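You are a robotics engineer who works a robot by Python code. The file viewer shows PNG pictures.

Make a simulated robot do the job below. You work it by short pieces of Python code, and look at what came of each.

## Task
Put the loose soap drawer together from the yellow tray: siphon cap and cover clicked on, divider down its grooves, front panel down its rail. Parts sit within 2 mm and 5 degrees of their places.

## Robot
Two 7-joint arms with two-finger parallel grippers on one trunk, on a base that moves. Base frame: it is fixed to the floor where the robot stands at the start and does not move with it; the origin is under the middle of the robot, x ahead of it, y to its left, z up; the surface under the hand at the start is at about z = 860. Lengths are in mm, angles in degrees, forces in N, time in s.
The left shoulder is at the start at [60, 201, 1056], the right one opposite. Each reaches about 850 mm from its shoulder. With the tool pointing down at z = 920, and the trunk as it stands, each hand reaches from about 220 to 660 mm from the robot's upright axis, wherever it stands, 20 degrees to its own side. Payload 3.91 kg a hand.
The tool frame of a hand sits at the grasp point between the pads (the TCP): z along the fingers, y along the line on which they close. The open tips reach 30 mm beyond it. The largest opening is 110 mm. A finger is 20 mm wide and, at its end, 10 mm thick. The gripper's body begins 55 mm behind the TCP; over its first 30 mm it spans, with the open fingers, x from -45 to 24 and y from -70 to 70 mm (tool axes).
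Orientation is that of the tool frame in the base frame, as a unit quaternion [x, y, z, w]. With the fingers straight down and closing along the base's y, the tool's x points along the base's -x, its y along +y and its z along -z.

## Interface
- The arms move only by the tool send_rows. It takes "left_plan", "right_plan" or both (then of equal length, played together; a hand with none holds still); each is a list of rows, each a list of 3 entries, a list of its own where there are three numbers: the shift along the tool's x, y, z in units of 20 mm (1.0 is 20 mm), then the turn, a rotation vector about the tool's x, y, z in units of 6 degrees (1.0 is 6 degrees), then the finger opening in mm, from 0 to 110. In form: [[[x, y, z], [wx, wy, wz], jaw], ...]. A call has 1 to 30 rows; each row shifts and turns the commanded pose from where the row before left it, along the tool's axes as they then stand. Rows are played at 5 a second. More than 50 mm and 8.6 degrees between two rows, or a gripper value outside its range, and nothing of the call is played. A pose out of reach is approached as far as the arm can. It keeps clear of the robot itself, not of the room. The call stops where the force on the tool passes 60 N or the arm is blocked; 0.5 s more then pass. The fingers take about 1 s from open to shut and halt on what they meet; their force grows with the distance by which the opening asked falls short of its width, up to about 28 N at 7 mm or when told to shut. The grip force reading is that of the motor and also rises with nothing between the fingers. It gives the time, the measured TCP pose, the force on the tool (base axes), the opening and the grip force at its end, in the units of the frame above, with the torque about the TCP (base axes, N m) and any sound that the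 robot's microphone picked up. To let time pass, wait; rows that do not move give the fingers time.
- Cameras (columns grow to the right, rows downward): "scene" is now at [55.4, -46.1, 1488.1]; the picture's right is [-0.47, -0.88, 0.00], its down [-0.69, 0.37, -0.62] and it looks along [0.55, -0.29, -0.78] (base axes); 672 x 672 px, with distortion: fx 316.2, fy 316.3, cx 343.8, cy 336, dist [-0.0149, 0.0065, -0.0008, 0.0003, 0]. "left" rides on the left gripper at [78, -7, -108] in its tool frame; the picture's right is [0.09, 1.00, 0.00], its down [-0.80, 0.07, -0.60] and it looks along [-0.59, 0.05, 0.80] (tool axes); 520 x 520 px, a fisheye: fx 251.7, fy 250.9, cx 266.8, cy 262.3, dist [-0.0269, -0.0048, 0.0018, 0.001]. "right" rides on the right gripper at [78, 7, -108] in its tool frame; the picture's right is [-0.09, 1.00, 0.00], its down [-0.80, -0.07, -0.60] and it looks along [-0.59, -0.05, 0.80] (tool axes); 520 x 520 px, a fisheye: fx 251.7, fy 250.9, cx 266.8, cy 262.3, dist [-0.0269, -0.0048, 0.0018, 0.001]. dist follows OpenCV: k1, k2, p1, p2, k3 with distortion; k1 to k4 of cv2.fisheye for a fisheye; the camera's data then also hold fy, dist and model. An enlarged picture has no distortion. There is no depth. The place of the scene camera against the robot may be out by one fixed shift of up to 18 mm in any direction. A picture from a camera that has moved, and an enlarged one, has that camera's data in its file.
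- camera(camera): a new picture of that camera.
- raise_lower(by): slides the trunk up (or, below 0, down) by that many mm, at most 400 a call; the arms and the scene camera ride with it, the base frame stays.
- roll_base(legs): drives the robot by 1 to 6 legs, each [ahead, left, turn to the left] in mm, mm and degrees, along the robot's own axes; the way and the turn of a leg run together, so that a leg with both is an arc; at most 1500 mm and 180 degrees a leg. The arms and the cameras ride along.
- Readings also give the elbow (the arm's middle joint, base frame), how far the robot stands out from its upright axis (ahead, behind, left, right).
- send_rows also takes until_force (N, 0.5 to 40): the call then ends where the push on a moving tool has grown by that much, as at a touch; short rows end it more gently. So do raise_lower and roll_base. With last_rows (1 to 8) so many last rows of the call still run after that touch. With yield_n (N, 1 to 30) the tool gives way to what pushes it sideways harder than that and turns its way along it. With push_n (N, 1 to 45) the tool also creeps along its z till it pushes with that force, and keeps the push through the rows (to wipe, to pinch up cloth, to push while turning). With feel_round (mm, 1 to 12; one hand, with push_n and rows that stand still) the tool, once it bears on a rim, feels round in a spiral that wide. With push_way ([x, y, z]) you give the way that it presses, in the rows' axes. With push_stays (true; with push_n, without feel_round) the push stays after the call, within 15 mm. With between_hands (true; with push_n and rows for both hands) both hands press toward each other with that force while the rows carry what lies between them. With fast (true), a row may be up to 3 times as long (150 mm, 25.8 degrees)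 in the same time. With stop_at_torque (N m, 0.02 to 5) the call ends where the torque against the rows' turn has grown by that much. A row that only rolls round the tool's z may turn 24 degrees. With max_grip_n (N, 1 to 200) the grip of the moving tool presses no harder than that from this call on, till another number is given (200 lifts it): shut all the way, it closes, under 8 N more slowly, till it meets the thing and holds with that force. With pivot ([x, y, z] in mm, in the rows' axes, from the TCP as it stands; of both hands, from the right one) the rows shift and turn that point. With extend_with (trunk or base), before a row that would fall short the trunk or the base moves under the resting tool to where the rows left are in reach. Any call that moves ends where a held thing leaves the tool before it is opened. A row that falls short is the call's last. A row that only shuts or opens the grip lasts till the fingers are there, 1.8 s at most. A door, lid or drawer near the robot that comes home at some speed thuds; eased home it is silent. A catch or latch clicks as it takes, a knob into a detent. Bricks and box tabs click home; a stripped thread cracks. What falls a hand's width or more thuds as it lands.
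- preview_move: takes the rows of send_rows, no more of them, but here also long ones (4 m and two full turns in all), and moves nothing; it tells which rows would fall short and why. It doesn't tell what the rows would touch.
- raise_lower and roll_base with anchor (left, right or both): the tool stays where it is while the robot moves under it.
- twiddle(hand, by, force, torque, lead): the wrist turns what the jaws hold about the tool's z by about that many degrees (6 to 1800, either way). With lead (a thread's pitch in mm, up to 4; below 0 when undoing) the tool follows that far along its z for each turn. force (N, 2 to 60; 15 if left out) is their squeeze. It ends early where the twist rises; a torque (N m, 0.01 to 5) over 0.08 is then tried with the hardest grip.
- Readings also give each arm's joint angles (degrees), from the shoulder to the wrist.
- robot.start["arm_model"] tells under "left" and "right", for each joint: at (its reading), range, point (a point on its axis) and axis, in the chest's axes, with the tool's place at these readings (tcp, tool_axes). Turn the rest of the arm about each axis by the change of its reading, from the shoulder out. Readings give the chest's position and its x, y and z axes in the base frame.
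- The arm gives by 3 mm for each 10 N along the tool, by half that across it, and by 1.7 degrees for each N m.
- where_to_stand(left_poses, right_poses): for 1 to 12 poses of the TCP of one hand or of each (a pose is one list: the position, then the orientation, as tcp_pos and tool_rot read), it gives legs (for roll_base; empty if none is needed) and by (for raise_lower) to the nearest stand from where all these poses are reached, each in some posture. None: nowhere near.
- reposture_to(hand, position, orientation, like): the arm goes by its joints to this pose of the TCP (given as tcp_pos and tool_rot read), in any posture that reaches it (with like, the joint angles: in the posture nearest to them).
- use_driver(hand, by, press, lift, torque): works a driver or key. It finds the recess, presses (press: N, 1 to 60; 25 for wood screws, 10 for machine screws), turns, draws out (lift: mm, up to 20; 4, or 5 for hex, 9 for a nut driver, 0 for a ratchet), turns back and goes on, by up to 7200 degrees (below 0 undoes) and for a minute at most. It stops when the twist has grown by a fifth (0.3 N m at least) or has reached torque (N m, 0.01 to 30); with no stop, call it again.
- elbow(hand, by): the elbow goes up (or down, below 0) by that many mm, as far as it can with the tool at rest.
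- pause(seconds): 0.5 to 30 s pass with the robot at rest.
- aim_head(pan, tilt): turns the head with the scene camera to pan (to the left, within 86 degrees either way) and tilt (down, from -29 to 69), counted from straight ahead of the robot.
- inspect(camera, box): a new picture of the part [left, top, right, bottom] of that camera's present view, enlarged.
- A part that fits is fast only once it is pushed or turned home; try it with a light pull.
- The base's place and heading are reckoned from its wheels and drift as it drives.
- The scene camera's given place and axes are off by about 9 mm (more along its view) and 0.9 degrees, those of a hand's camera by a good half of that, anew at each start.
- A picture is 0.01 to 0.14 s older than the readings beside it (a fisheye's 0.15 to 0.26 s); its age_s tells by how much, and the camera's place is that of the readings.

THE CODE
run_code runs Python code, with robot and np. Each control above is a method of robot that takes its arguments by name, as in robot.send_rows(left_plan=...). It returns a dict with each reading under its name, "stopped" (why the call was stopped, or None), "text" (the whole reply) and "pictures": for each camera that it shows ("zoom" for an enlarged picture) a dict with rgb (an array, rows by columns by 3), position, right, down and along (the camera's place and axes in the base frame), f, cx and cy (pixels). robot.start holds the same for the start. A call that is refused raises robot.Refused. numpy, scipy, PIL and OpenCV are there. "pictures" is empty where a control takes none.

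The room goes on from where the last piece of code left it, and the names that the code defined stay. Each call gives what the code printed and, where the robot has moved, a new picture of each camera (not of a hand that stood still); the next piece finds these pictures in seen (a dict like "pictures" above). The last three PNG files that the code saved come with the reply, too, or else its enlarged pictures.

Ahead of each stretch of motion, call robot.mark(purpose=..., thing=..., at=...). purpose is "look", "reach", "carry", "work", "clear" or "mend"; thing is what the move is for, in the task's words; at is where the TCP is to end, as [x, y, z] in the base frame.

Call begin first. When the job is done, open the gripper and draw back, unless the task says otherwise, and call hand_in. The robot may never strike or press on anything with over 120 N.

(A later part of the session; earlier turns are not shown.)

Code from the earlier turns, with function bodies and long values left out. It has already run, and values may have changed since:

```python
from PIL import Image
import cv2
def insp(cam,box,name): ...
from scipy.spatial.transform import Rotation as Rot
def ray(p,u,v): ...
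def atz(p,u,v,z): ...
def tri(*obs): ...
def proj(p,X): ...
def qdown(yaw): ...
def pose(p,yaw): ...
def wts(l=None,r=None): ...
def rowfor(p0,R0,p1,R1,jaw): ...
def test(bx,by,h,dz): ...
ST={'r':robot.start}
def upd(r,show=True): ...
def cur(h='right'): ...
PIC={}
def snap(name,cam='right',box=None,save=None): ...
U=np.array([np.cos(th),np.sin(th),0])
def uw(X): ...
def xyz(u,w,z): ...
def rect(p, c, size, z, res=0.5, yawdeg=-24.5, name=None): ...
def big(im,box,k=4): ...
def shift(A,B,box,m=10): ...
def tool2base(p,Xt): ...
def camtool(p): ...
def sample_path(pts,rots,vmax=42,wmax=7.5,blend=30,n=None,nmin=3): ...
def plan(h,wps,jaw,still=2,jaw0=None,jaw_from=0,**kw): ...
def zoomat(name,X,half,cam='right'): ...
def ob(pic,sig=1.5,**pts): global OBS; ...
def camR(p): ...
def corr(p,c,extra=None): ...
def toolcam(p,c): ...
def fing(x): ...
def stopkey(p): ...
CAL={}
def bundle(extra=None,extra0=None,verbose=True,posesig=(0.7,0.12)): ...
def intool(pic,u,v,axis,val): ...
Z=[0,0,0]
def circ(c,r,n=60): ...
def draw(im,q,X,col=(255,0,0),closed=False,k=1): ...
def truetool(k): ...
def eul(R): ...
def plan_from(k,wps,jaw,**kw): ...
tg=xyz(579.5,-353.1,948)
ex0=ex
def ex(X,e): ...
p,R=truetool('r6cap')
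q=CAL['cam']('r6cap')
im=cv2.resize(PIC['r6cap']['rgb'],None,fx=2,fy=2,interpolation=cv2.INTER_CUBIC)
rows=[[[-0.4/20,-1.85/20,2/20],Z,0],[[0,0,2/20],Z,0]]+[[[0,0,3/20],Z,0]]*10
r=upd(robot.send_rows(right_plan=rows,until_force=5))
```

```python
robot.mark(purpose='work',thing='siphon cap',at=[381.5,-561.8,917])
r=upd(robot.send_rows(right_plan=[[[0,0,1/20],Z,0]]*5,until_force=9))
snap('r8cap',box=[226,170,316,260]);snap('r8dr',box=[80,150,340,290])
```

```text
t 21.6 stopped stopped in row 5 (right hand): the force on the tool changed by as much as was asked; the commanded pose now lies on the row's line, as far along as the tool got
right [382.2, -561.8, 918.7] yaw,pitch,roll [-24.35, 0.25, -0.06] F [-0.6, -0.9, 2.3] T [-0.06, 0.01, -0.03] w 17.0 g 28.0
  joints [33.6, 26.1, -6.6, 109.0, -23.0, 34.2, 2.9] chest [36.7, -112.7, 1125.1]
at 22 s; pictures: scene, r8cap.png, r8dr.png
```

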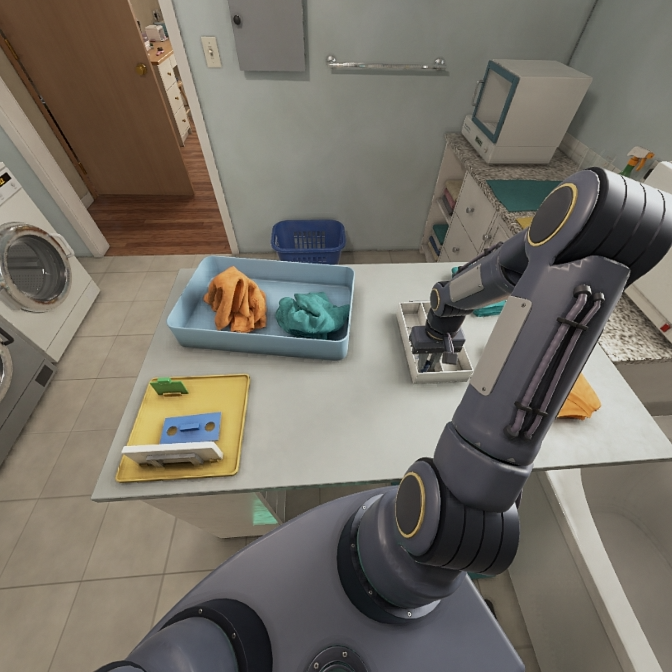

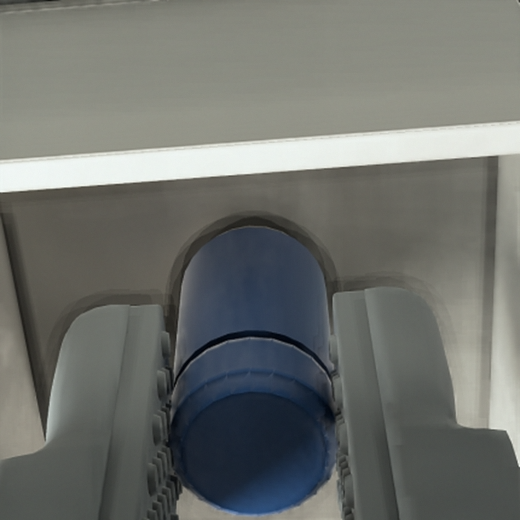

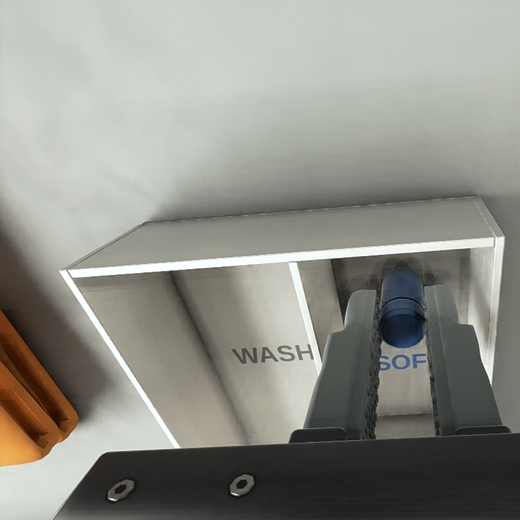

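```python
X=CAL['X'];cc=(X['cFL']+X['cFR']+X['cNL']+X['cNR'])/4;print('cover centre',cc,uw(cc),(X['hL']+X['hR'])/2)
def atline(q,u,v,c):
    o,d=ray(q,u,v);t=((c[:2]-o[:2])@d[:2])/(d[:2]@d[:2]);return o+d*t
def atu(q,u,v,uu,ax=U):
    o,d=ray(q,u,v);return o+d*(uu-o@ax)/(d@ax)
ob('s3t',cFL=(133,487),cFR=(602,433),hL=(191,593),hR=(509,556),h1=(259,545),h2=(417,528),h3=(411,562),h4=(256,581))
ob('r3cov2',h4=(322,296),h3=(212,316),h2=(220,350),h1=(325,330))
bundle(ex,[910,860,874],verbose=False);X=CAL['X']
for n in ('h1','h2','h3','h4'): print(n,uw(X[n]))
for k,uv in (('s2t',(281,462)),('zl_pan',(255,292)),('l2t',(286,349)),('zs_tray',(274,384))): pass
Xp,e=tri((CAL['cam']('s2t'),66,477),(CAL['cam']('zl_pan'),465,417),(CAL['cam']('l2t'),366,428));print('panel top L end',uw(Xp),e)
Xp,e=tri((CAL['cam']('s2t'),496,451),(CAL['cam']('zl_pan'),42,172),(CAL['cam']('l2t'),203,273));print('panel top R end',uw(Xp),e)
```

```text
cover centre [492.56  -8.54 873.82] [451.76 196.49 873.82] [492.12  -8.58 874.17]
h1 [454.35 215.02 889.06]
h2 [458.65 177.97 884.18]
h3 [448.53 177.09 885.47]
h4 [445.19 214.12 887.5 ]
panel top L end [388.12 286.77 936.97] [0.9, 0.7, 1.4]
panel top R end [389.96 121.27 934.78] [0.7, 0.4, 0.8]
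at 22 s; pictures: none, as the robot has not moved
```

```python
robot.mark(purpose='clear',thing='siphon cap',at=[382,-561.8,985])
r=upd(robot.send_rows(right_plan=[[Z,Z,28],[Z,Z,28]]))
robot.mark(purpose='reach',thing='cover',at=[492.4,-8.5,985])
rp=plan('right',[([382.2,-561.8,1010],-24.4),([492.4,-8.5,985],69.8)],30,blend=45)
print(len(rp),robot.preview_move(right_plan=rp)['text'])
r=upd(robot.send_rows(right_plan=rp))
snap('r9');snap('s9d',cam='scene',box=[385,290,485,390]);zoomat('r9cov',[492,-8.5,875],75);zoomat('r9pan',xyz(385,200,905),95);zoomat('r9div',[603,10,895],55)
```

```text
t 22.3 stopped None
right [383.1, -560.5, 918.9] yaw,pitch,roll [-24.35, 0.36, -0.04] F [1.0, 0.0, -0.8] T [0.02, 0.03, -0.02] w 27.9 g 0.1
  joints [33.6, 26.3, -6.7, 109.0, -23.0, 34.2, 3.0] chest [36.9, -112.7, 1125.2]
  >> left_mean force: [0.11, -0.09, -0.42]
  >> right_mean force: [-0.44, -0.12, 0.86]
21 every row is in reach
t 27.4 stopped None
right [493.9, -11.3, 986.4] yaw,pitch,roll [69.38, -0.09, 0.07] F [0.9, 0.2, -0.6] T [-0.04, 0.01, 0.02] w 29.8 g 0.0
  joints [-23.9, 59.7, 23.1, 79.0, -40.2, 64.0, -6.5] chest [36.7, -111.0, 1126.1]
  >> left_mean force: [0.1, 0.04, -0.18]
  >> right_mean force: [0.02, 0.19, -0.08]
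at 27 s; pictures: scene, right, r9cov.png, r9pan.png, r9div.png
```

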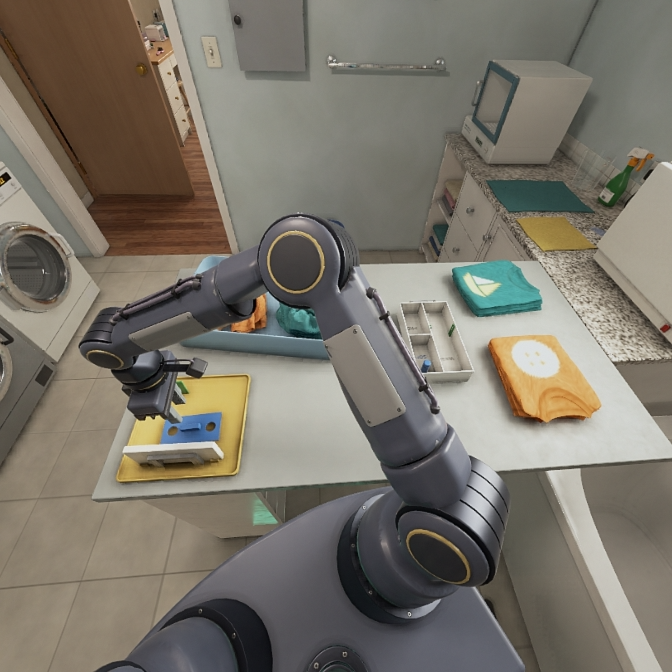

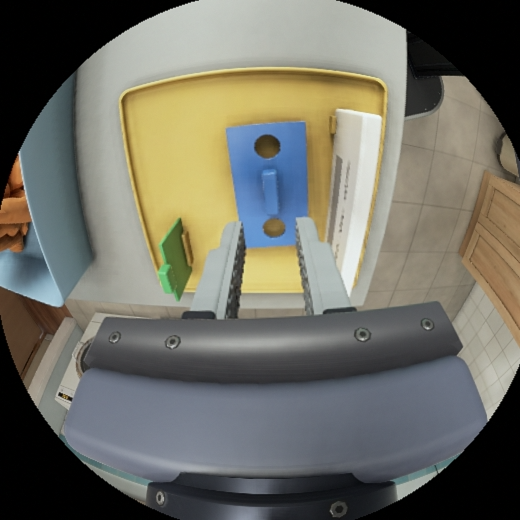

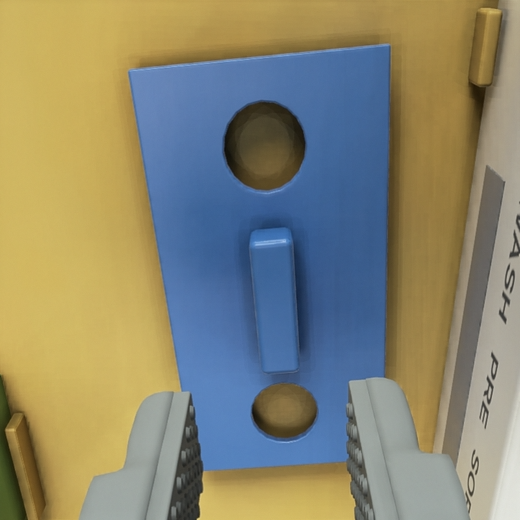

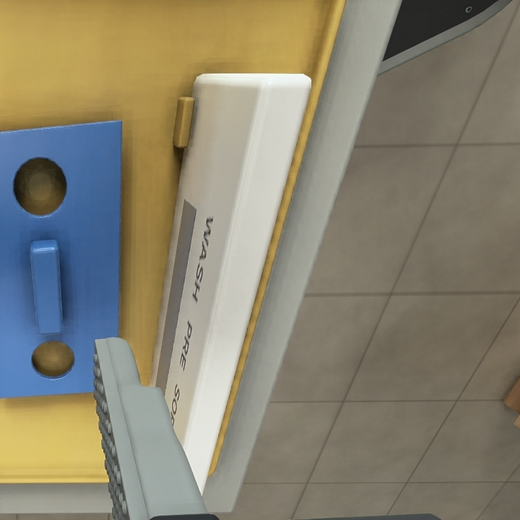

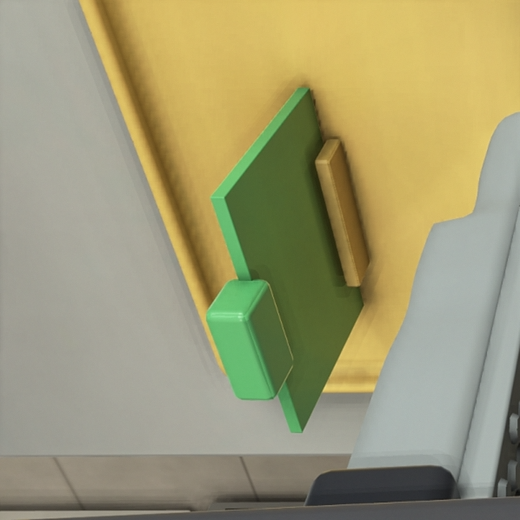

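```python
ob('r9cov',cFR=(129,70),cNR=(390,44),hR=(264,145),hL=(284,410))
ob('r9div',dBR=(310,88),dTR=(223,198),dTL=(301,432),dBL=(364,306))
ob('r8dr',NR=(59,270),NRb=(143,221),NL=(504,236),NLb=(478,195),nT=(294,263))
bundle(ex,[910,860,874]);X=CAL['X']
cc=(X['cFL']+X['cFR']+X['cNL']+X['cNR'])/4
d=X['cFL']-X['cFR']+X['cNL']-X['cNR'];yawc=np.degrees(np.arctan2(d[1],d[0]));print(cc,yawc)
p,R=truetool('r9cov');print(p,eul(R),'cover in tool',R.inv().apply(cc-p))
```

```text
cost 91.99466894530599 n 237
right [-2.48 -1.73  6.9  -0.05  0.16 -0.72]
left [-0.06  3.87  1.37  0.28  0.29  0.09]
scene [-8.1  -0.24 12.84  0.48  1.29 -1.05]
fing [ 0.8  29.6   9.64] odo [-1.29  0.43 -0.04] extra [910.04 861.62 873.84]
FL [ 580.81 -615.09  910.05] uw [ 783.58 -318.85  910.05] sd [1.06 1.01 1.35]
FR [ 524.4  -741.94  910.01] uw [ 784.86 -457.67  910.01] sd [1.01 1.18 1.35]
NL [ 362.93 -517.96  910.05] uw [ 545.05 -320.81  910.05] sd [0.57 0.48 1.32]
NLb [ 363.39 -518.    861.65] uw [ 545.48 -320.66  861.65] sd [0.6  0.52 1.4 ]
NR [ 306.43 -644.91  910.13] uw [ 546.28 -459.77  910.13] sd [0.58 0.75 1.32]
NRb [ 306.45 -644.83  861.6 ] uw [ 546.26 -459.69  861.6 ] sd [0.62 0.8  1.45]
cFL [543.57  37.42 873.91] uw [479.11 259.47 873.91] sd [0.72 0.6  1.45]
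cFR [501.73 -76.39 873.59] uw [488.24 138.55 873.59] sd [0.59 0.5  1.4 ]
cNL [481.84  59.51 873.74] uw [413.77 253.97 873.74] sd [0.63 0.68 1.45]
cNR [440.19 -53.93 873.71] uw [422.92 133.47 873.71] sd [0.55 0.52 1.4 ]
cap [551.29 -32.9  900.73] uw [515.3  198.68 900.73] sd [0.77 0.52 1.58]
col [ 380.78 -561.89  867.39] uw [ 579.51 -353.39  867.39] sd [0.67 0.59 1.6 ]
dBL [614.64  43.27 868.12] uw [541.36 294.26 868.12] sd [1.19 0.72 1.86]
dBR [586.65 -19.57 867.79] uw [541.94 225.47 867.79] sd [0.97 0.55 1.78]
dTL [616.83  41.88 918.67] uw [543.92 293.9  918.67] sd [1.05 0.65 1.47]
dTR [588.28 -21.07 919.47] uw [544.05 224.78 919.47] sd [0.92 0.51 1.52]
h1 [502.05   7.4  888.96] uw [453.78 214.93 888.96] sd [0.83 0.62 2.  ]
h2 [490.57 -28.15 884.19] uw [458.07 177.82 884.19] sd [0.71 0.56 1.71]
h3 [480.99 -24.76 885.49] uw [447.95 176.93 885.49] sd [0.66 0.56 1.65]
h4 [493.32  10.38 887.44] uw [444.6  214.02 887.44] sd [0.74 0.61 1.87]
hL [505.39  29.08 874.08] uw [447.82 236.05 874.08] sd [0.62 0.57 1.42]
hR [477.73 -46.08 874.  ] uw [453.83 156.18 874.  ] sd [0.56 0.5  1.39]
nT [ 339.48 -578.02  909.96] uw [ 548.61 -385.2   909.96] sd [0.56 0.58 1.35]
peg [ 381.02 -561.98  891.59] uw [ 579.76 -353.37  891.59] sd [0.66 0.59 1.5 ]
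[491.83  -8.35 873.74] 69.82834915495955
[491.84 -10.53 986.49] [69.3  -0.22  0.11] cover in tool [ -1.69   1.1  112.76]
at 27 s; pictures: none, as the robot has not moved
```

```python
tg=np.array([491.8,-8.35,906.3])
robot.mark(purpose='reach',thing='cover',at=list(tg))
r=upd(robot.send_rows(right_plan=plan_from('r9cov',[(tg,69.8)],26,vmax=22)))
snap('r10');snap('r10div',box=[70,215,200,345]);snap('r10cov',box=[185,110,355,280]);snap('s10t',cam='scene',box=[150,385,240,475])
```

```text
t 29.3 stopped None
right [493.6, -8.6, 906.2] yaw,pitch,roll [69.96, -0.07, -0.09] F [0.1, -1.1, -0.1] T [0.0, -0.02, 0.02] w 25.9 g 0.0
  joints [-22.8, 67.8, 20.3, 79.6, -44.8, 55.7, -4.3] chest [37.6, -113.0, 1125.0]
  >> left_mean force: [-0.13, -0.17, -0.12]
  >> right_mean force: [0.14, -0.2, 0.2]
at 29 s; pictures: scene, right, r10div.png, r10cov.png, s10t.png
```

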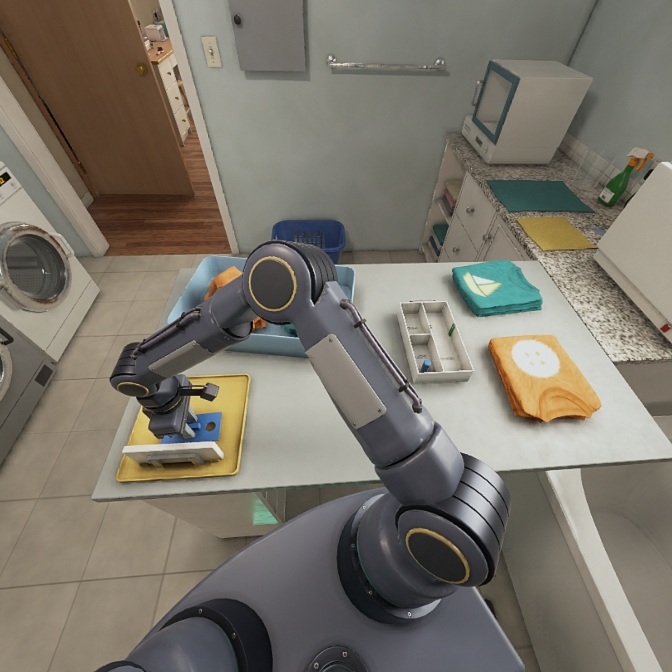

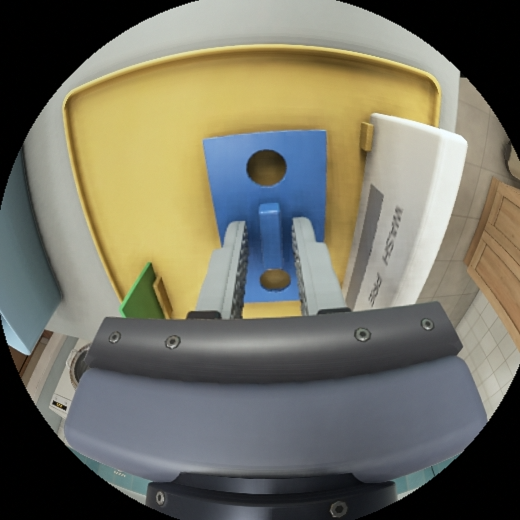

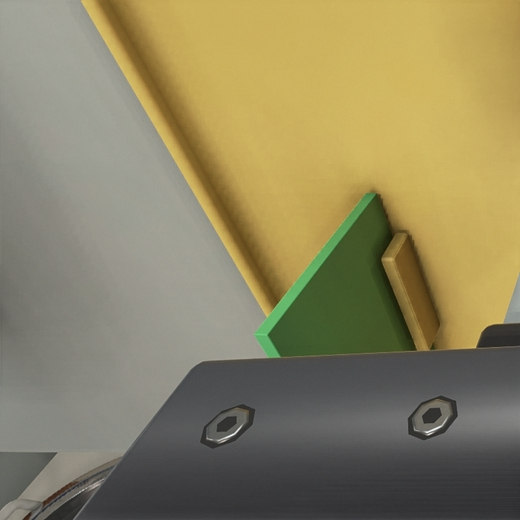

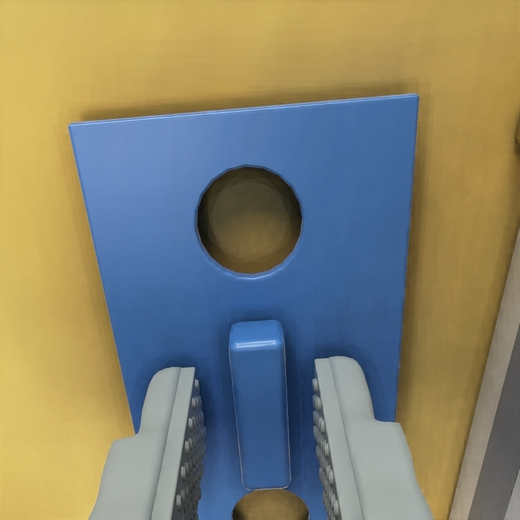

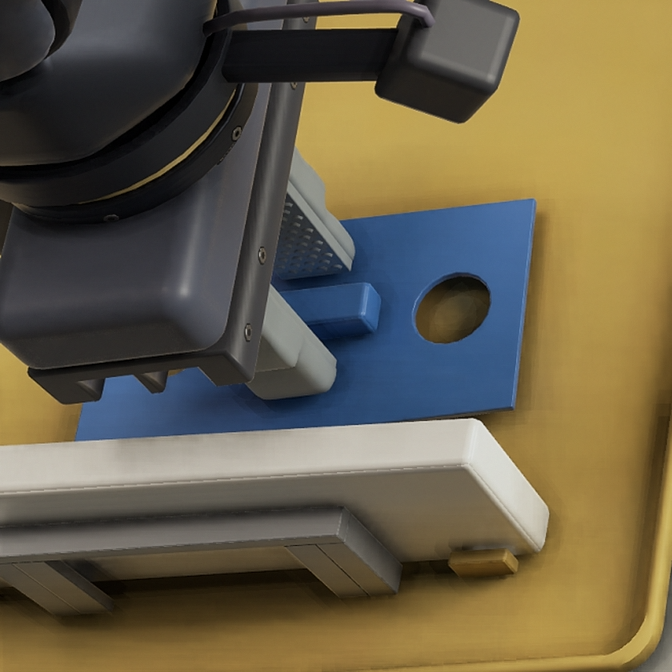

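```python
ob('r10cov',cFR=(68,124),cNR=(419,93),hR=(248,221))
ob('r10div',dBR=(379,194),dTR=(268,335))
ob('s10t',cFR=(536,199),cNR=(513,407),hR=(452,307))
robot.mark(purpose='reach',thing='cover',at=list(tg))
r=upd(robot.send_rows(right_plan=[[Z,Z,0],[Z,Z,0]]))
snap('r11');snap('r11cov',box=[185,110,355,280]);snap('r11far',box=[225,235,315,325])
```

```text
t 30.3 stopped None
right [493.9, -9.0, 906.5] yaw,pitch,roll [70.21, -0.07, -0.09] F [-1.0, -0.6, 0.0] T [0.02, 0.02, 0.0] w 10.7 g 28.0
  joints [-22.8, 67.8, 20.4, 79.4, -44.7, 56.0, -4.8] chest [37.6, -113.0, 1125.0]
  >> left_mean force: [0.13, 0.15, 0.2]
  >> right_mean force: [-0.09, -0.46, 0.28]
at 30 s; pictures: scene, right, r11.png, r11cov.png, r11far.png
```

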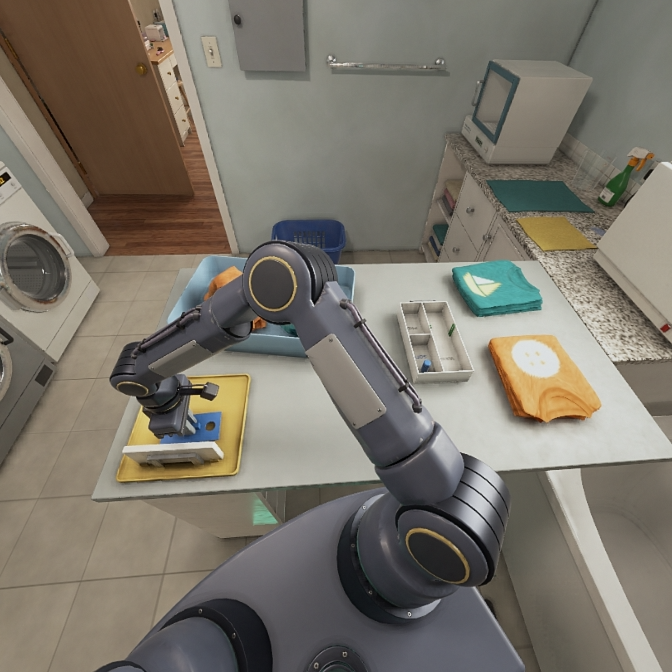

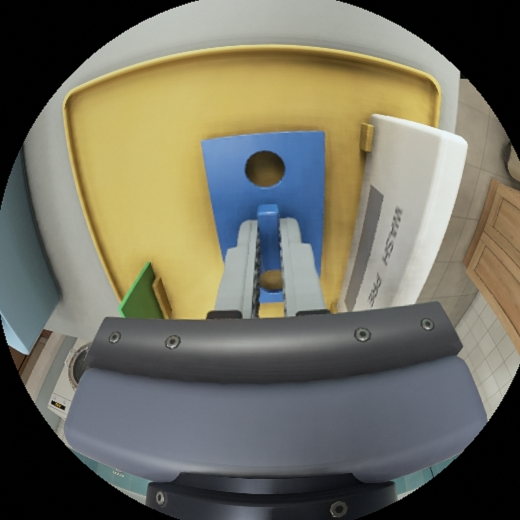

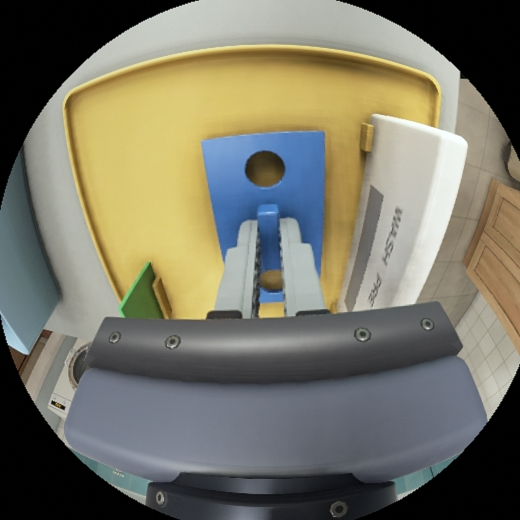

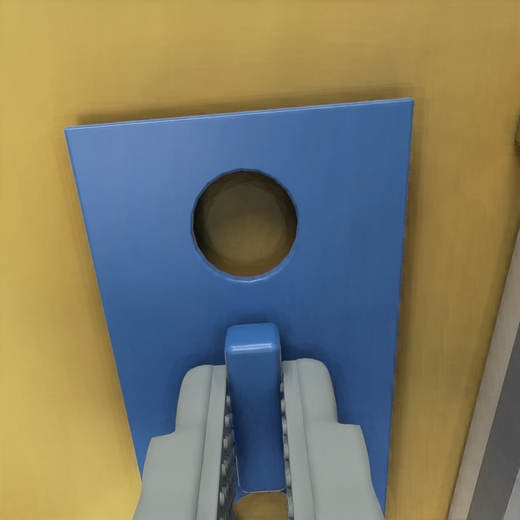

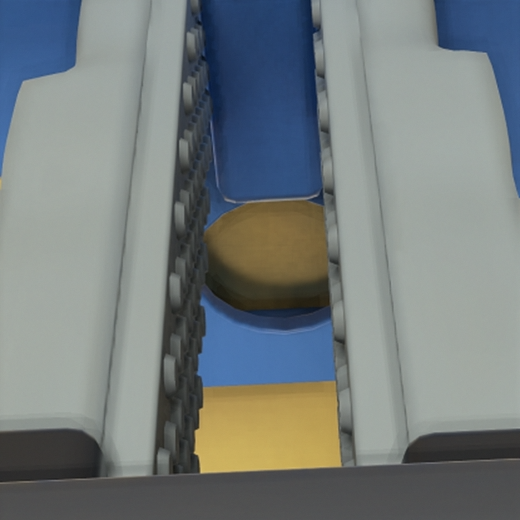

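```python
bundle(ex,[910,860,874],verbose=False);X=CAL['X']
p,R=truetool('r10cov');print(p,eul(R),CAL['e'])
zt=p[2]-CAL['e'][2]
a=intool('r11cov',64,128,2,zt);b=intool('r11cov',414,98,2,zt);h=intool('r11cov',244,226,2,zt);f=intool('r11far',270,383,2,zt)
print(zt,a,b,h,f,'width',np.linalg.norm(a-b),'skew',np.degrees(np.arctan2(b[0]-a[0],b[1]-a[1])))
for k,pts in (('s2d',[(161,299),(162,305),(309,294),(310,300),(228,561),(392,548),(391,548),(398,547)]),('r5gr',[(328,218),(328,227),(452,211),(452,221)]),('r5nl',[(20,259),(36,257),(418,221)])):
    for uv in pts: print(k,uv,uw(atz(CAL['cam'](k),*uv,CAL['e'][0])))
for n in ('NL','NR','FL','FR','nT','peg'): print(n,uw(X[n]))
```

```text
[492.94  -8.98 907.62] [69.76 -0.1  -0.04] [910.13 861.69 873.56]
34.051903289806546 [ 59.56 -33.    34.05] [59.53 33.2  34.05] [38.98 -0.16 34.05] [-63.17  -2.9   34.05] width 66.19652191760721 skew -0.029785457028081268
s2d (161, 299) [ 666.28 -323.17  910.13]
s2d (162, 305) [ 663.25 -322.96  910.13]
s2d (309, 294) [ 666.32 -382.51  910.13]
s2d (310, 300) [ 663.29 -382.17  910.13]
s2d (228, 561) [ 545.65 -323.44  910.13]
s2d (392, 548) [ 548.23 -384.08  910.13]
s2d (391, 548) [ 548.25 -383.72  910.13]
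s2d (398, 547) [ 548.55 -386.38  910.13]
r5gr (328, 218) [ 662.94 -375.46  910.13]
r5gr (328, 227) [ 666.08 -375.78  910.13]
r5gr (452, 211) [ 662.93 -342.53  910.13]
r5gr (452, 221) [ 666.4  -342.61  910.13]
r5nl (20, 259) [ 548.6  -386.5   910.13]
r5nl (36, 257) [ 548.48 -383.91  910.13]
r5nl (418, 221) [ 547.57 -323.53  910.13]
NL [ 545.11 -320.81  910.13]
NR [ 546.28 -459.78  910.21]
FL [ 783.8  -318.96  910.13]
FR [ 785.03 -457.81  910.11]
nT [ 548.63 -385.17  910.06]
peg [ 579.85 -353.4   891.62]
at 30 s; pictures: none, as the robot has not moved
```

```python
tg=xyz(604.9,-353.3,961)
robot.mark(purpose='carry',thing='cover',at=list(tg))
rp=plan_from('r10cov',[([493,-9,1015],69.8),(xyz(604.9,-353.3,1015),-24.05),(tg,-24.05)],0,blend=[55,45])
print(len(rp),robot.preview_move(right_plan=rp)['text'])
r=upd(robot.send_rows(right_plan=rp))
snap('r12');snap('r12far',box=[150,235,315,330]);snap('r12nr',box=[90,110,250,230]);snap('r12cov',box=[185,110,355,280]);snap('s12d',cam='scene',box=[400,320,475,395])
```

```text
23 every row is in reach
t 35.6 stopped None
right [406.9, -573.1, 958.2] yaw,pitch,roll [-23.43, -0.11, -0.02] F [-0.3, -0.5, -0.5] T [0.0, -0.01, -0.03] w 10.7 g 27.5
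  joints [32.6, 23.4, -4.8, 103.1, -20.7, 43.0, 0.6] chest [36.6, -112.8, 1126.2]
  >> left_mean force: [0.03, 0.07, -0.06]
  >> right_mean force: [-0.09, 0.08, -0.27]
at 36 s; pictures: scene, right, r12nr.png, r12cov.png, s12d.png
```

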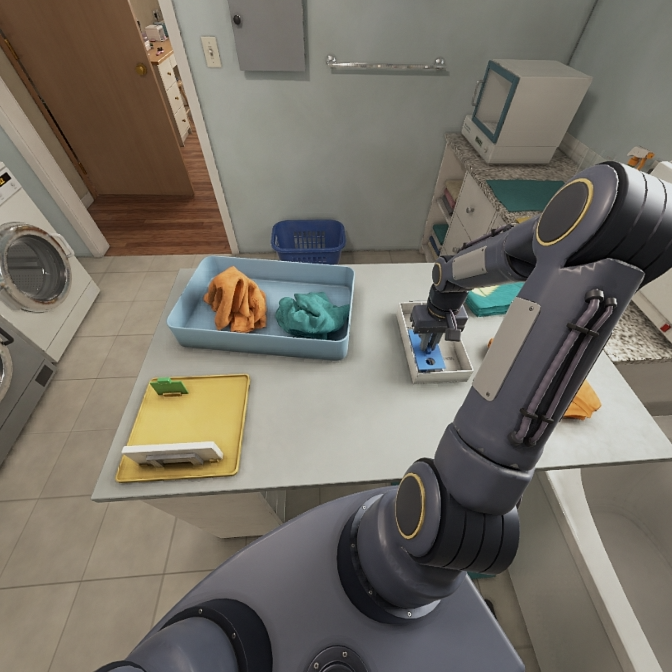

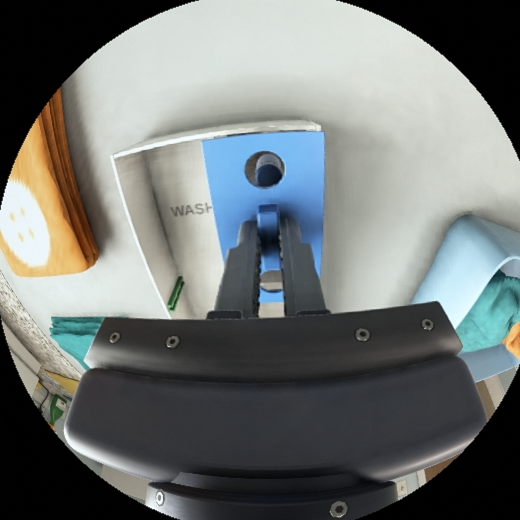

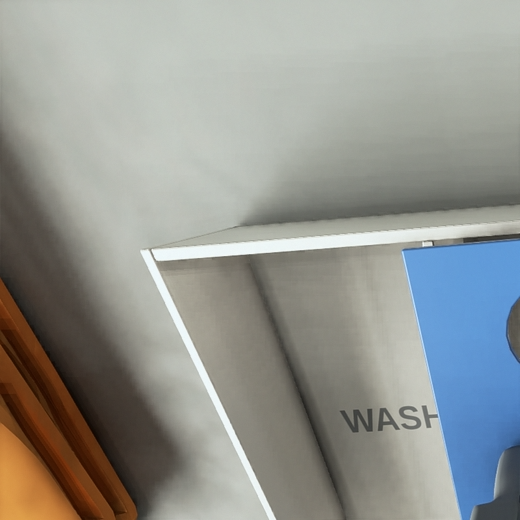

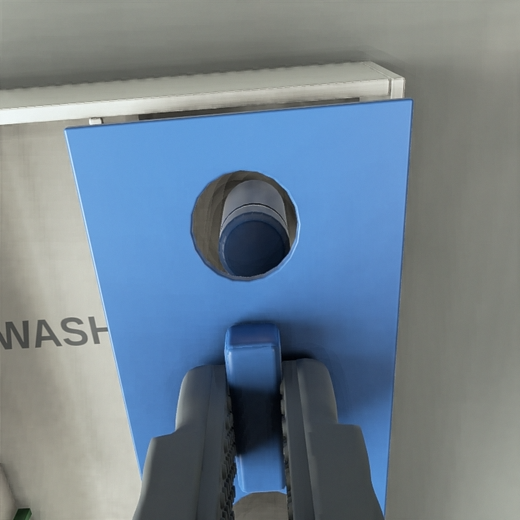

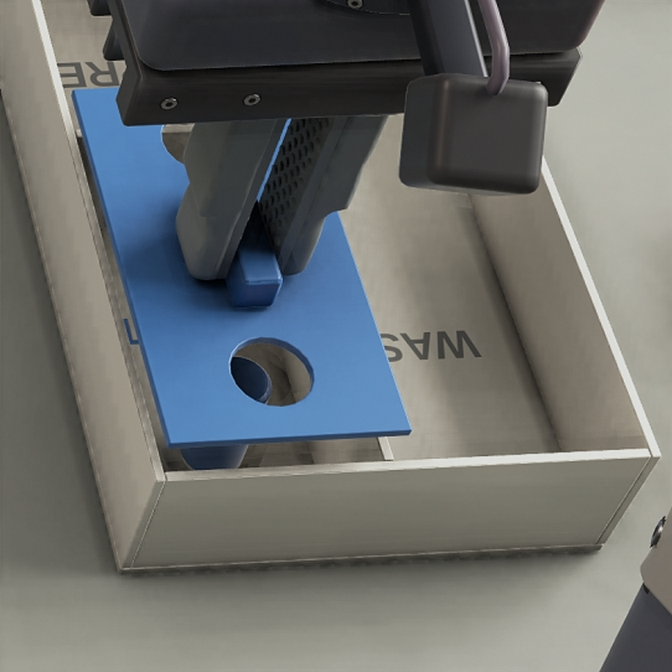

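View /workdir/runs/start0/r12far.png

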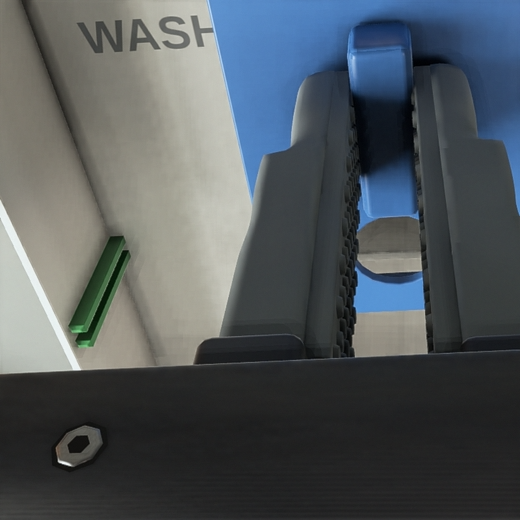

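```python
ob('r12cov',NL=(405,77),NLb=(372,61),nT=(95,118),kNL=(413,99),kNR=(64,128),kH=(244,226))
ob('r12nr',NR=(140,250),NRb=(239,226),nT=(427,241),kNR=(402,250))
ob('s12d',NL=(157,481),NR=(661,457),NLb=(118,572),NRb=(600,548),nT=(389,461),kNL=(169,443),kNR=(411,431),kH=(272,372))
bundle(ex,[910,860,874],verbose=False);X=CAL['X']
for n in ('NL','NR','FL','FR','nT','peg','kNL','kNR','kH'): print(n,uw(X[n]))
kz=(X['kNL'][2]+X['kNR'][2])/2
print('kFL',uw(atz(CAL['cam']('s12d'),72,90,kz)))
p,R=truetool('r12cov');print(uw(p),eul(R),[R.inv().apply(X[n]-p) for n in ('kNL','kNR','NL','nT','NR','FL')])
```

```text
NL [ 544.98 -320.69  910.38]
NR [ 546.19 -459.7   910.37]
FL [ 783.69 -318.81  910.33]
FR [ 784.94 -457.68  910.29]
nT [ 548.56 -385.08  910.2 ]
peg [ 579.74 -353.27  891.83]
kNL [ 547.31 -321.58  925.22]
kNR [ 548.4  -387.93  924.52]
kH [ 568.45 -354.51  925.02]
kFL [ 669.28 -319.56  924.87]
[ 607.05 -353.69  959.99] [-23.53  -0.05  -0.19] [array([59.27, 33.22, 34.56]), array([ 59.3 , -33.14,  35.44]), array([61.6 , 34.18, 49.39]), array([ 59.12, -30.25,  49.74]), array([  62.76, -104.82,   49.77]), array([-177.1 ,   32.  ,   49.94])]
at 36 s; pictures: none, as the robot has not moved
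```

```python
robot.mark(purpose='carry',thing='cover',at=list(xyz(604.1,-353,947)))
rows=[[[2.8/20,0.7/20,1/20],[0,0,0.47/6],0],[[0,0,1/20],Z,0]]+[[[0,0,2/20],Z,0]]*8
r=upd(robot.send_rows(right_plan=rows,until_force=6))
snap('r13');snap('r13nr',box=[90,110,250,230]);snap('r13cov',box=[185,110,355,280]);snap('s13d',cam='scene',box=[400,320,475,395])
```

```text
t 38.3 stopped stopped in row 10 (right hand): the force on the tool changed by as much as was asked; the commanded pose now lies on the row's line, as far along as the tool got
right [405.4, -572.3, 945.3] yaw,pitch,roll [-23.9, 0.0, -0.0] F [-0.7, -1.4, -0.6] T [0.0, 0.06, -0.01] w 10.7 g 27.4
  joints [32.6, 25.1, -5.4, 103.7, -21.0, 40.9, 1.5] chest [36.6, -112.8, 1126.1]
  >> heard: snap
at 38 s; pictures: scene, right, r13nr.png, r13cov.png, s13d.png
```

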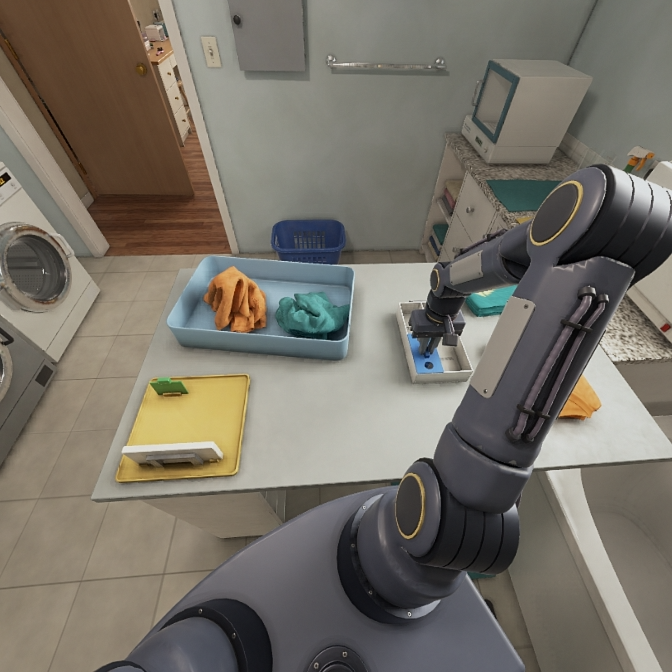

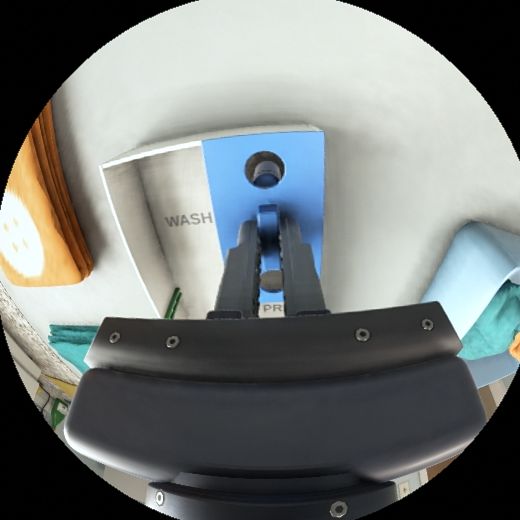

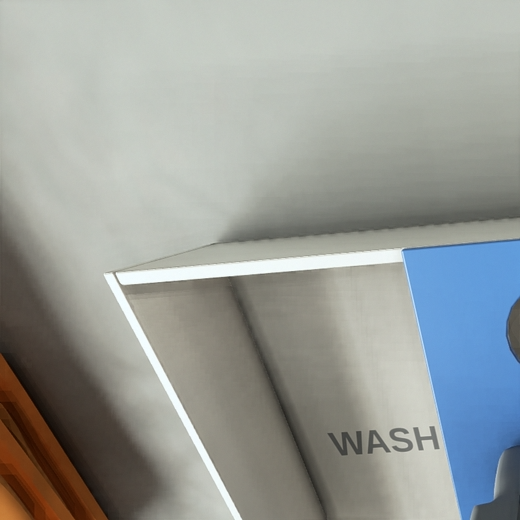

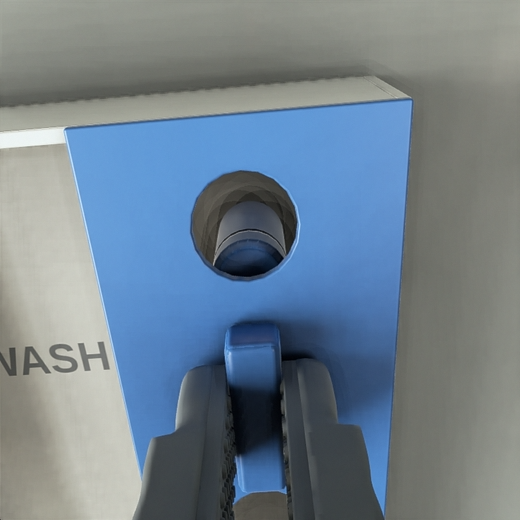

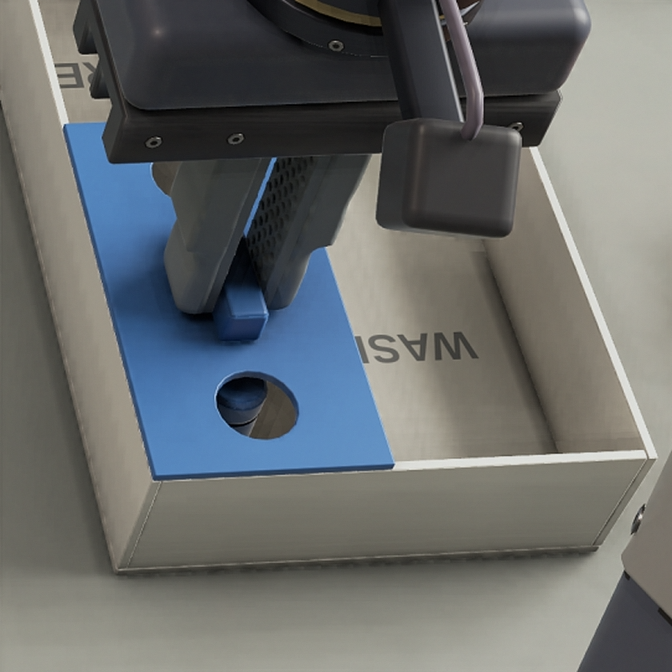

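```python
robot.mark(purpose='clear',thing='cover',at=[405.4,-572.3,1000])
r=upd(robot.send_rows(right_plan=[[Z,Z,26],[Z,Z,26]]))
tg=xyz(545.5,259.4,1000)
robot.mark(purpose='reach',thing='divider',at=list(tg))
rp=plan('right',[([405.4,-572.3,1025],-23.9),(tg,65.5)],30,blend=45)
print(len(rp),robot.preview_move(right_plan=rp)['text'])
r=upd(robot.send_rows(right_plan=rp))
snap('r14');zoomat('r14pan',xyz(385,200,905),95);snap('s14d',cam='scene',box=[385,290,485,390]);zoomat('r14div',[603,10,895],55);snap('s14t',cam='scene',box=[135,360,205,430])
```

```text
t 39.3 stopped None
right [405.6, -570.7, 946.8] yaw,pitch,roll [-23.9, 0.09, 0.14] F [0.1, 0.3, 0.1] T [0.01, 0.01, 0.0] w 26.2 g 0.1
  joints [32.5, 25.0, -5.4, 103.8, -21.0, 40.9, 1.5] chest [36.7, -112.7, 1126.2]
  >> left_mean force: [0.1, -0.08, 0.02]
  >> right_mean force: [0.09, -0.52, -0.08]
22 every row is in reach
t 44.5 stopped None
right [606.2, 10.3, 997.1] yaw,pitch,roll [65.35, 0.17, -0.38] F [-0.7, -1.1, 0.5] T [0.0, 0.0, 0.0] w 30.0 g 0.1
  joints [-26.5, 74.9, 19.8, 41.3, -36.5, 80.1, -20.1] chest [38.0, -112.3, 1126.0]
  >> left_mean force: [-0.14, -0.09, -0.13]
  >> right_mean force: [-0.06, 0.13, 0.26]
at 45 s; pictures: scene, right, s14d.png, r14div.png, s14t.png
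```

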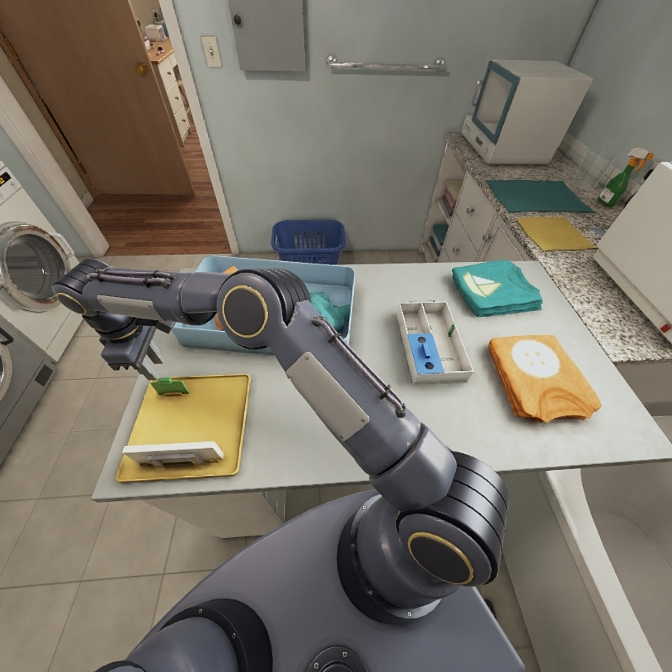

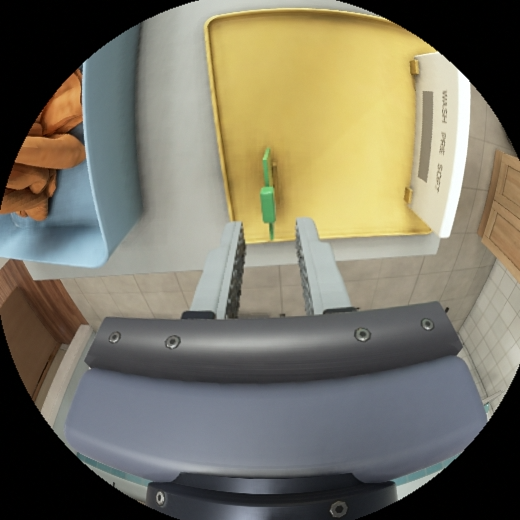

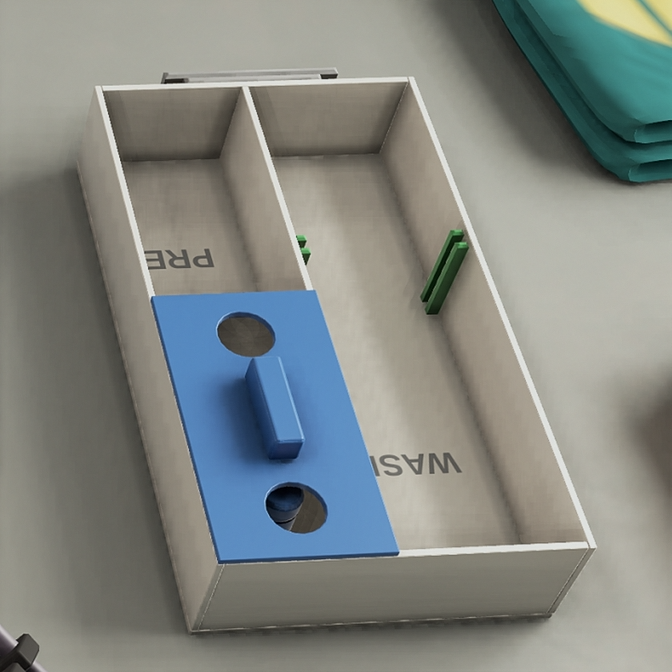

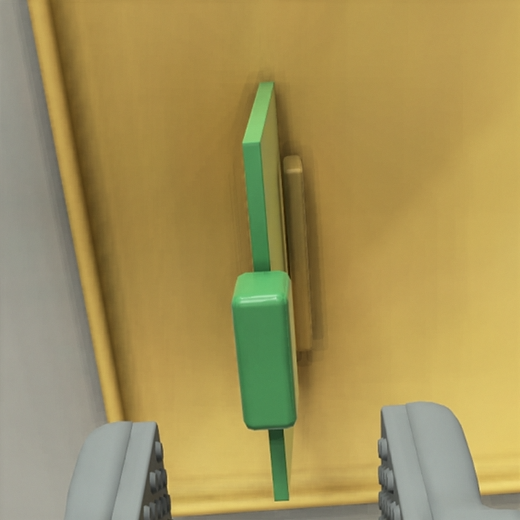

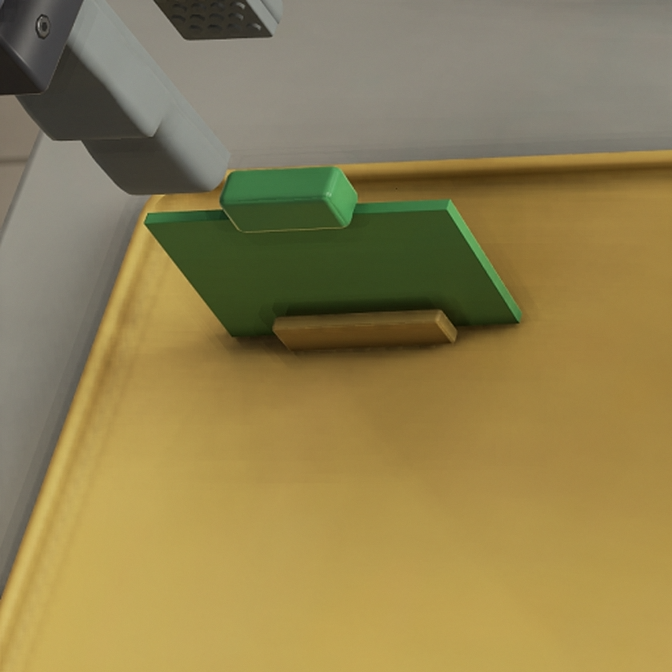

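```python
ob('r14div',dBR=(274,82),dTR=(260,143),dTL=(289,500),dTRf=(244,144),dTLf=(275,501),dBRf=(260,83),tab=(265,364))
ob('r9div',dTRf=(211,198),dTLf=(290,432),dBRf=(300,86),tab=(242,357))
ob('r10div',dTRf=(256,334),dBRf=(368,192))
ob('s14t',dTL=(145,223),dTLf=(148,213),dTR=(447,210),dTRf=(450,199),dBR=(518,322),dBL=(233,337),tab=(279,183))
bundle(ex,[910,860,874],verbose=False);X=CAL['X']
for n in ('dTL','dTLf','dTR','dTRf','dBR','dBRf','dBL','tab'): print(n,uw(X[n]))
p,R=truetool('r14div');print(uw(p),eul(R),CAL['C']['right'])
q=CAL['cam']('r14div')
for uv in [(233,305),(292,303),(242,425),(297,425)]: print(uw(atz(q,*uv,X['tab'][2]-1.5)))
print('tab bottom',uw(atu(CAL['cam']('s14t'),295,230,uw(X['tab'])[0]-5.3)))
```

```text
dTL [544.68 294.77 918.01]
dTLf [547.6  294.94 917.96]
dTR [545.07 225.63 918.18]
dTRf [547.8  225.78 917.91]
dBR [542.52 225.93 867.21]
dBRf [545.4  225.93 866.21]
dBL [542.15 295.03 867.21]
tab [546.84 260.08 929.1 ]
[545.66 260.06 997.69] [65.25  0.19 -0.27] [-2.01 -1.94  6.75 -0.13 -0.   -0.74]
[551.57 249.4  927.6 ]
[541.46 249.83 927.6 ]
[552.1  272.26 927.6 ]
[541.98 273.04 927.6 ]
tab bottom [541.54 259.89 917.17]
at 45 s; pictures: none, as the robot has not moved
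```

```python
tg=xyz(544.6,260.3,946)
robot.mark(purpose='reach',thing='divider',at=list(tg))
r=upd(robot.send_rows(right_plan=plan_from('r14div',[(tg,65.75)],26,vmax=18)))
snap('r15');snap('r15div',box=[205,160,335,290]);snap('s15t',cam='scene',box=[135,360,205,430])
```

```text
t 46.2 stopped None
right [603.6, 10.2, 945.3] yaw,pitch,roll [65.76, 0.1, -0.06] F [0.4, -0.3, 0.1] T [0.01, -0.03, 0.01] w 25.7 g 0.0
  joints [-24.2, 78.8, 20.8, 43.9, -39.3, 74.3, -19.0] chest [37.5, -111.0, 1128.7]
  >> left_mean force: [0.03, 0.13, -0.34]
  >> right_mean force: [-0.02, 0.16, 0.09]
at 46 s; pictures: scene, right, r15.png, r15div.png, s15t.png
```

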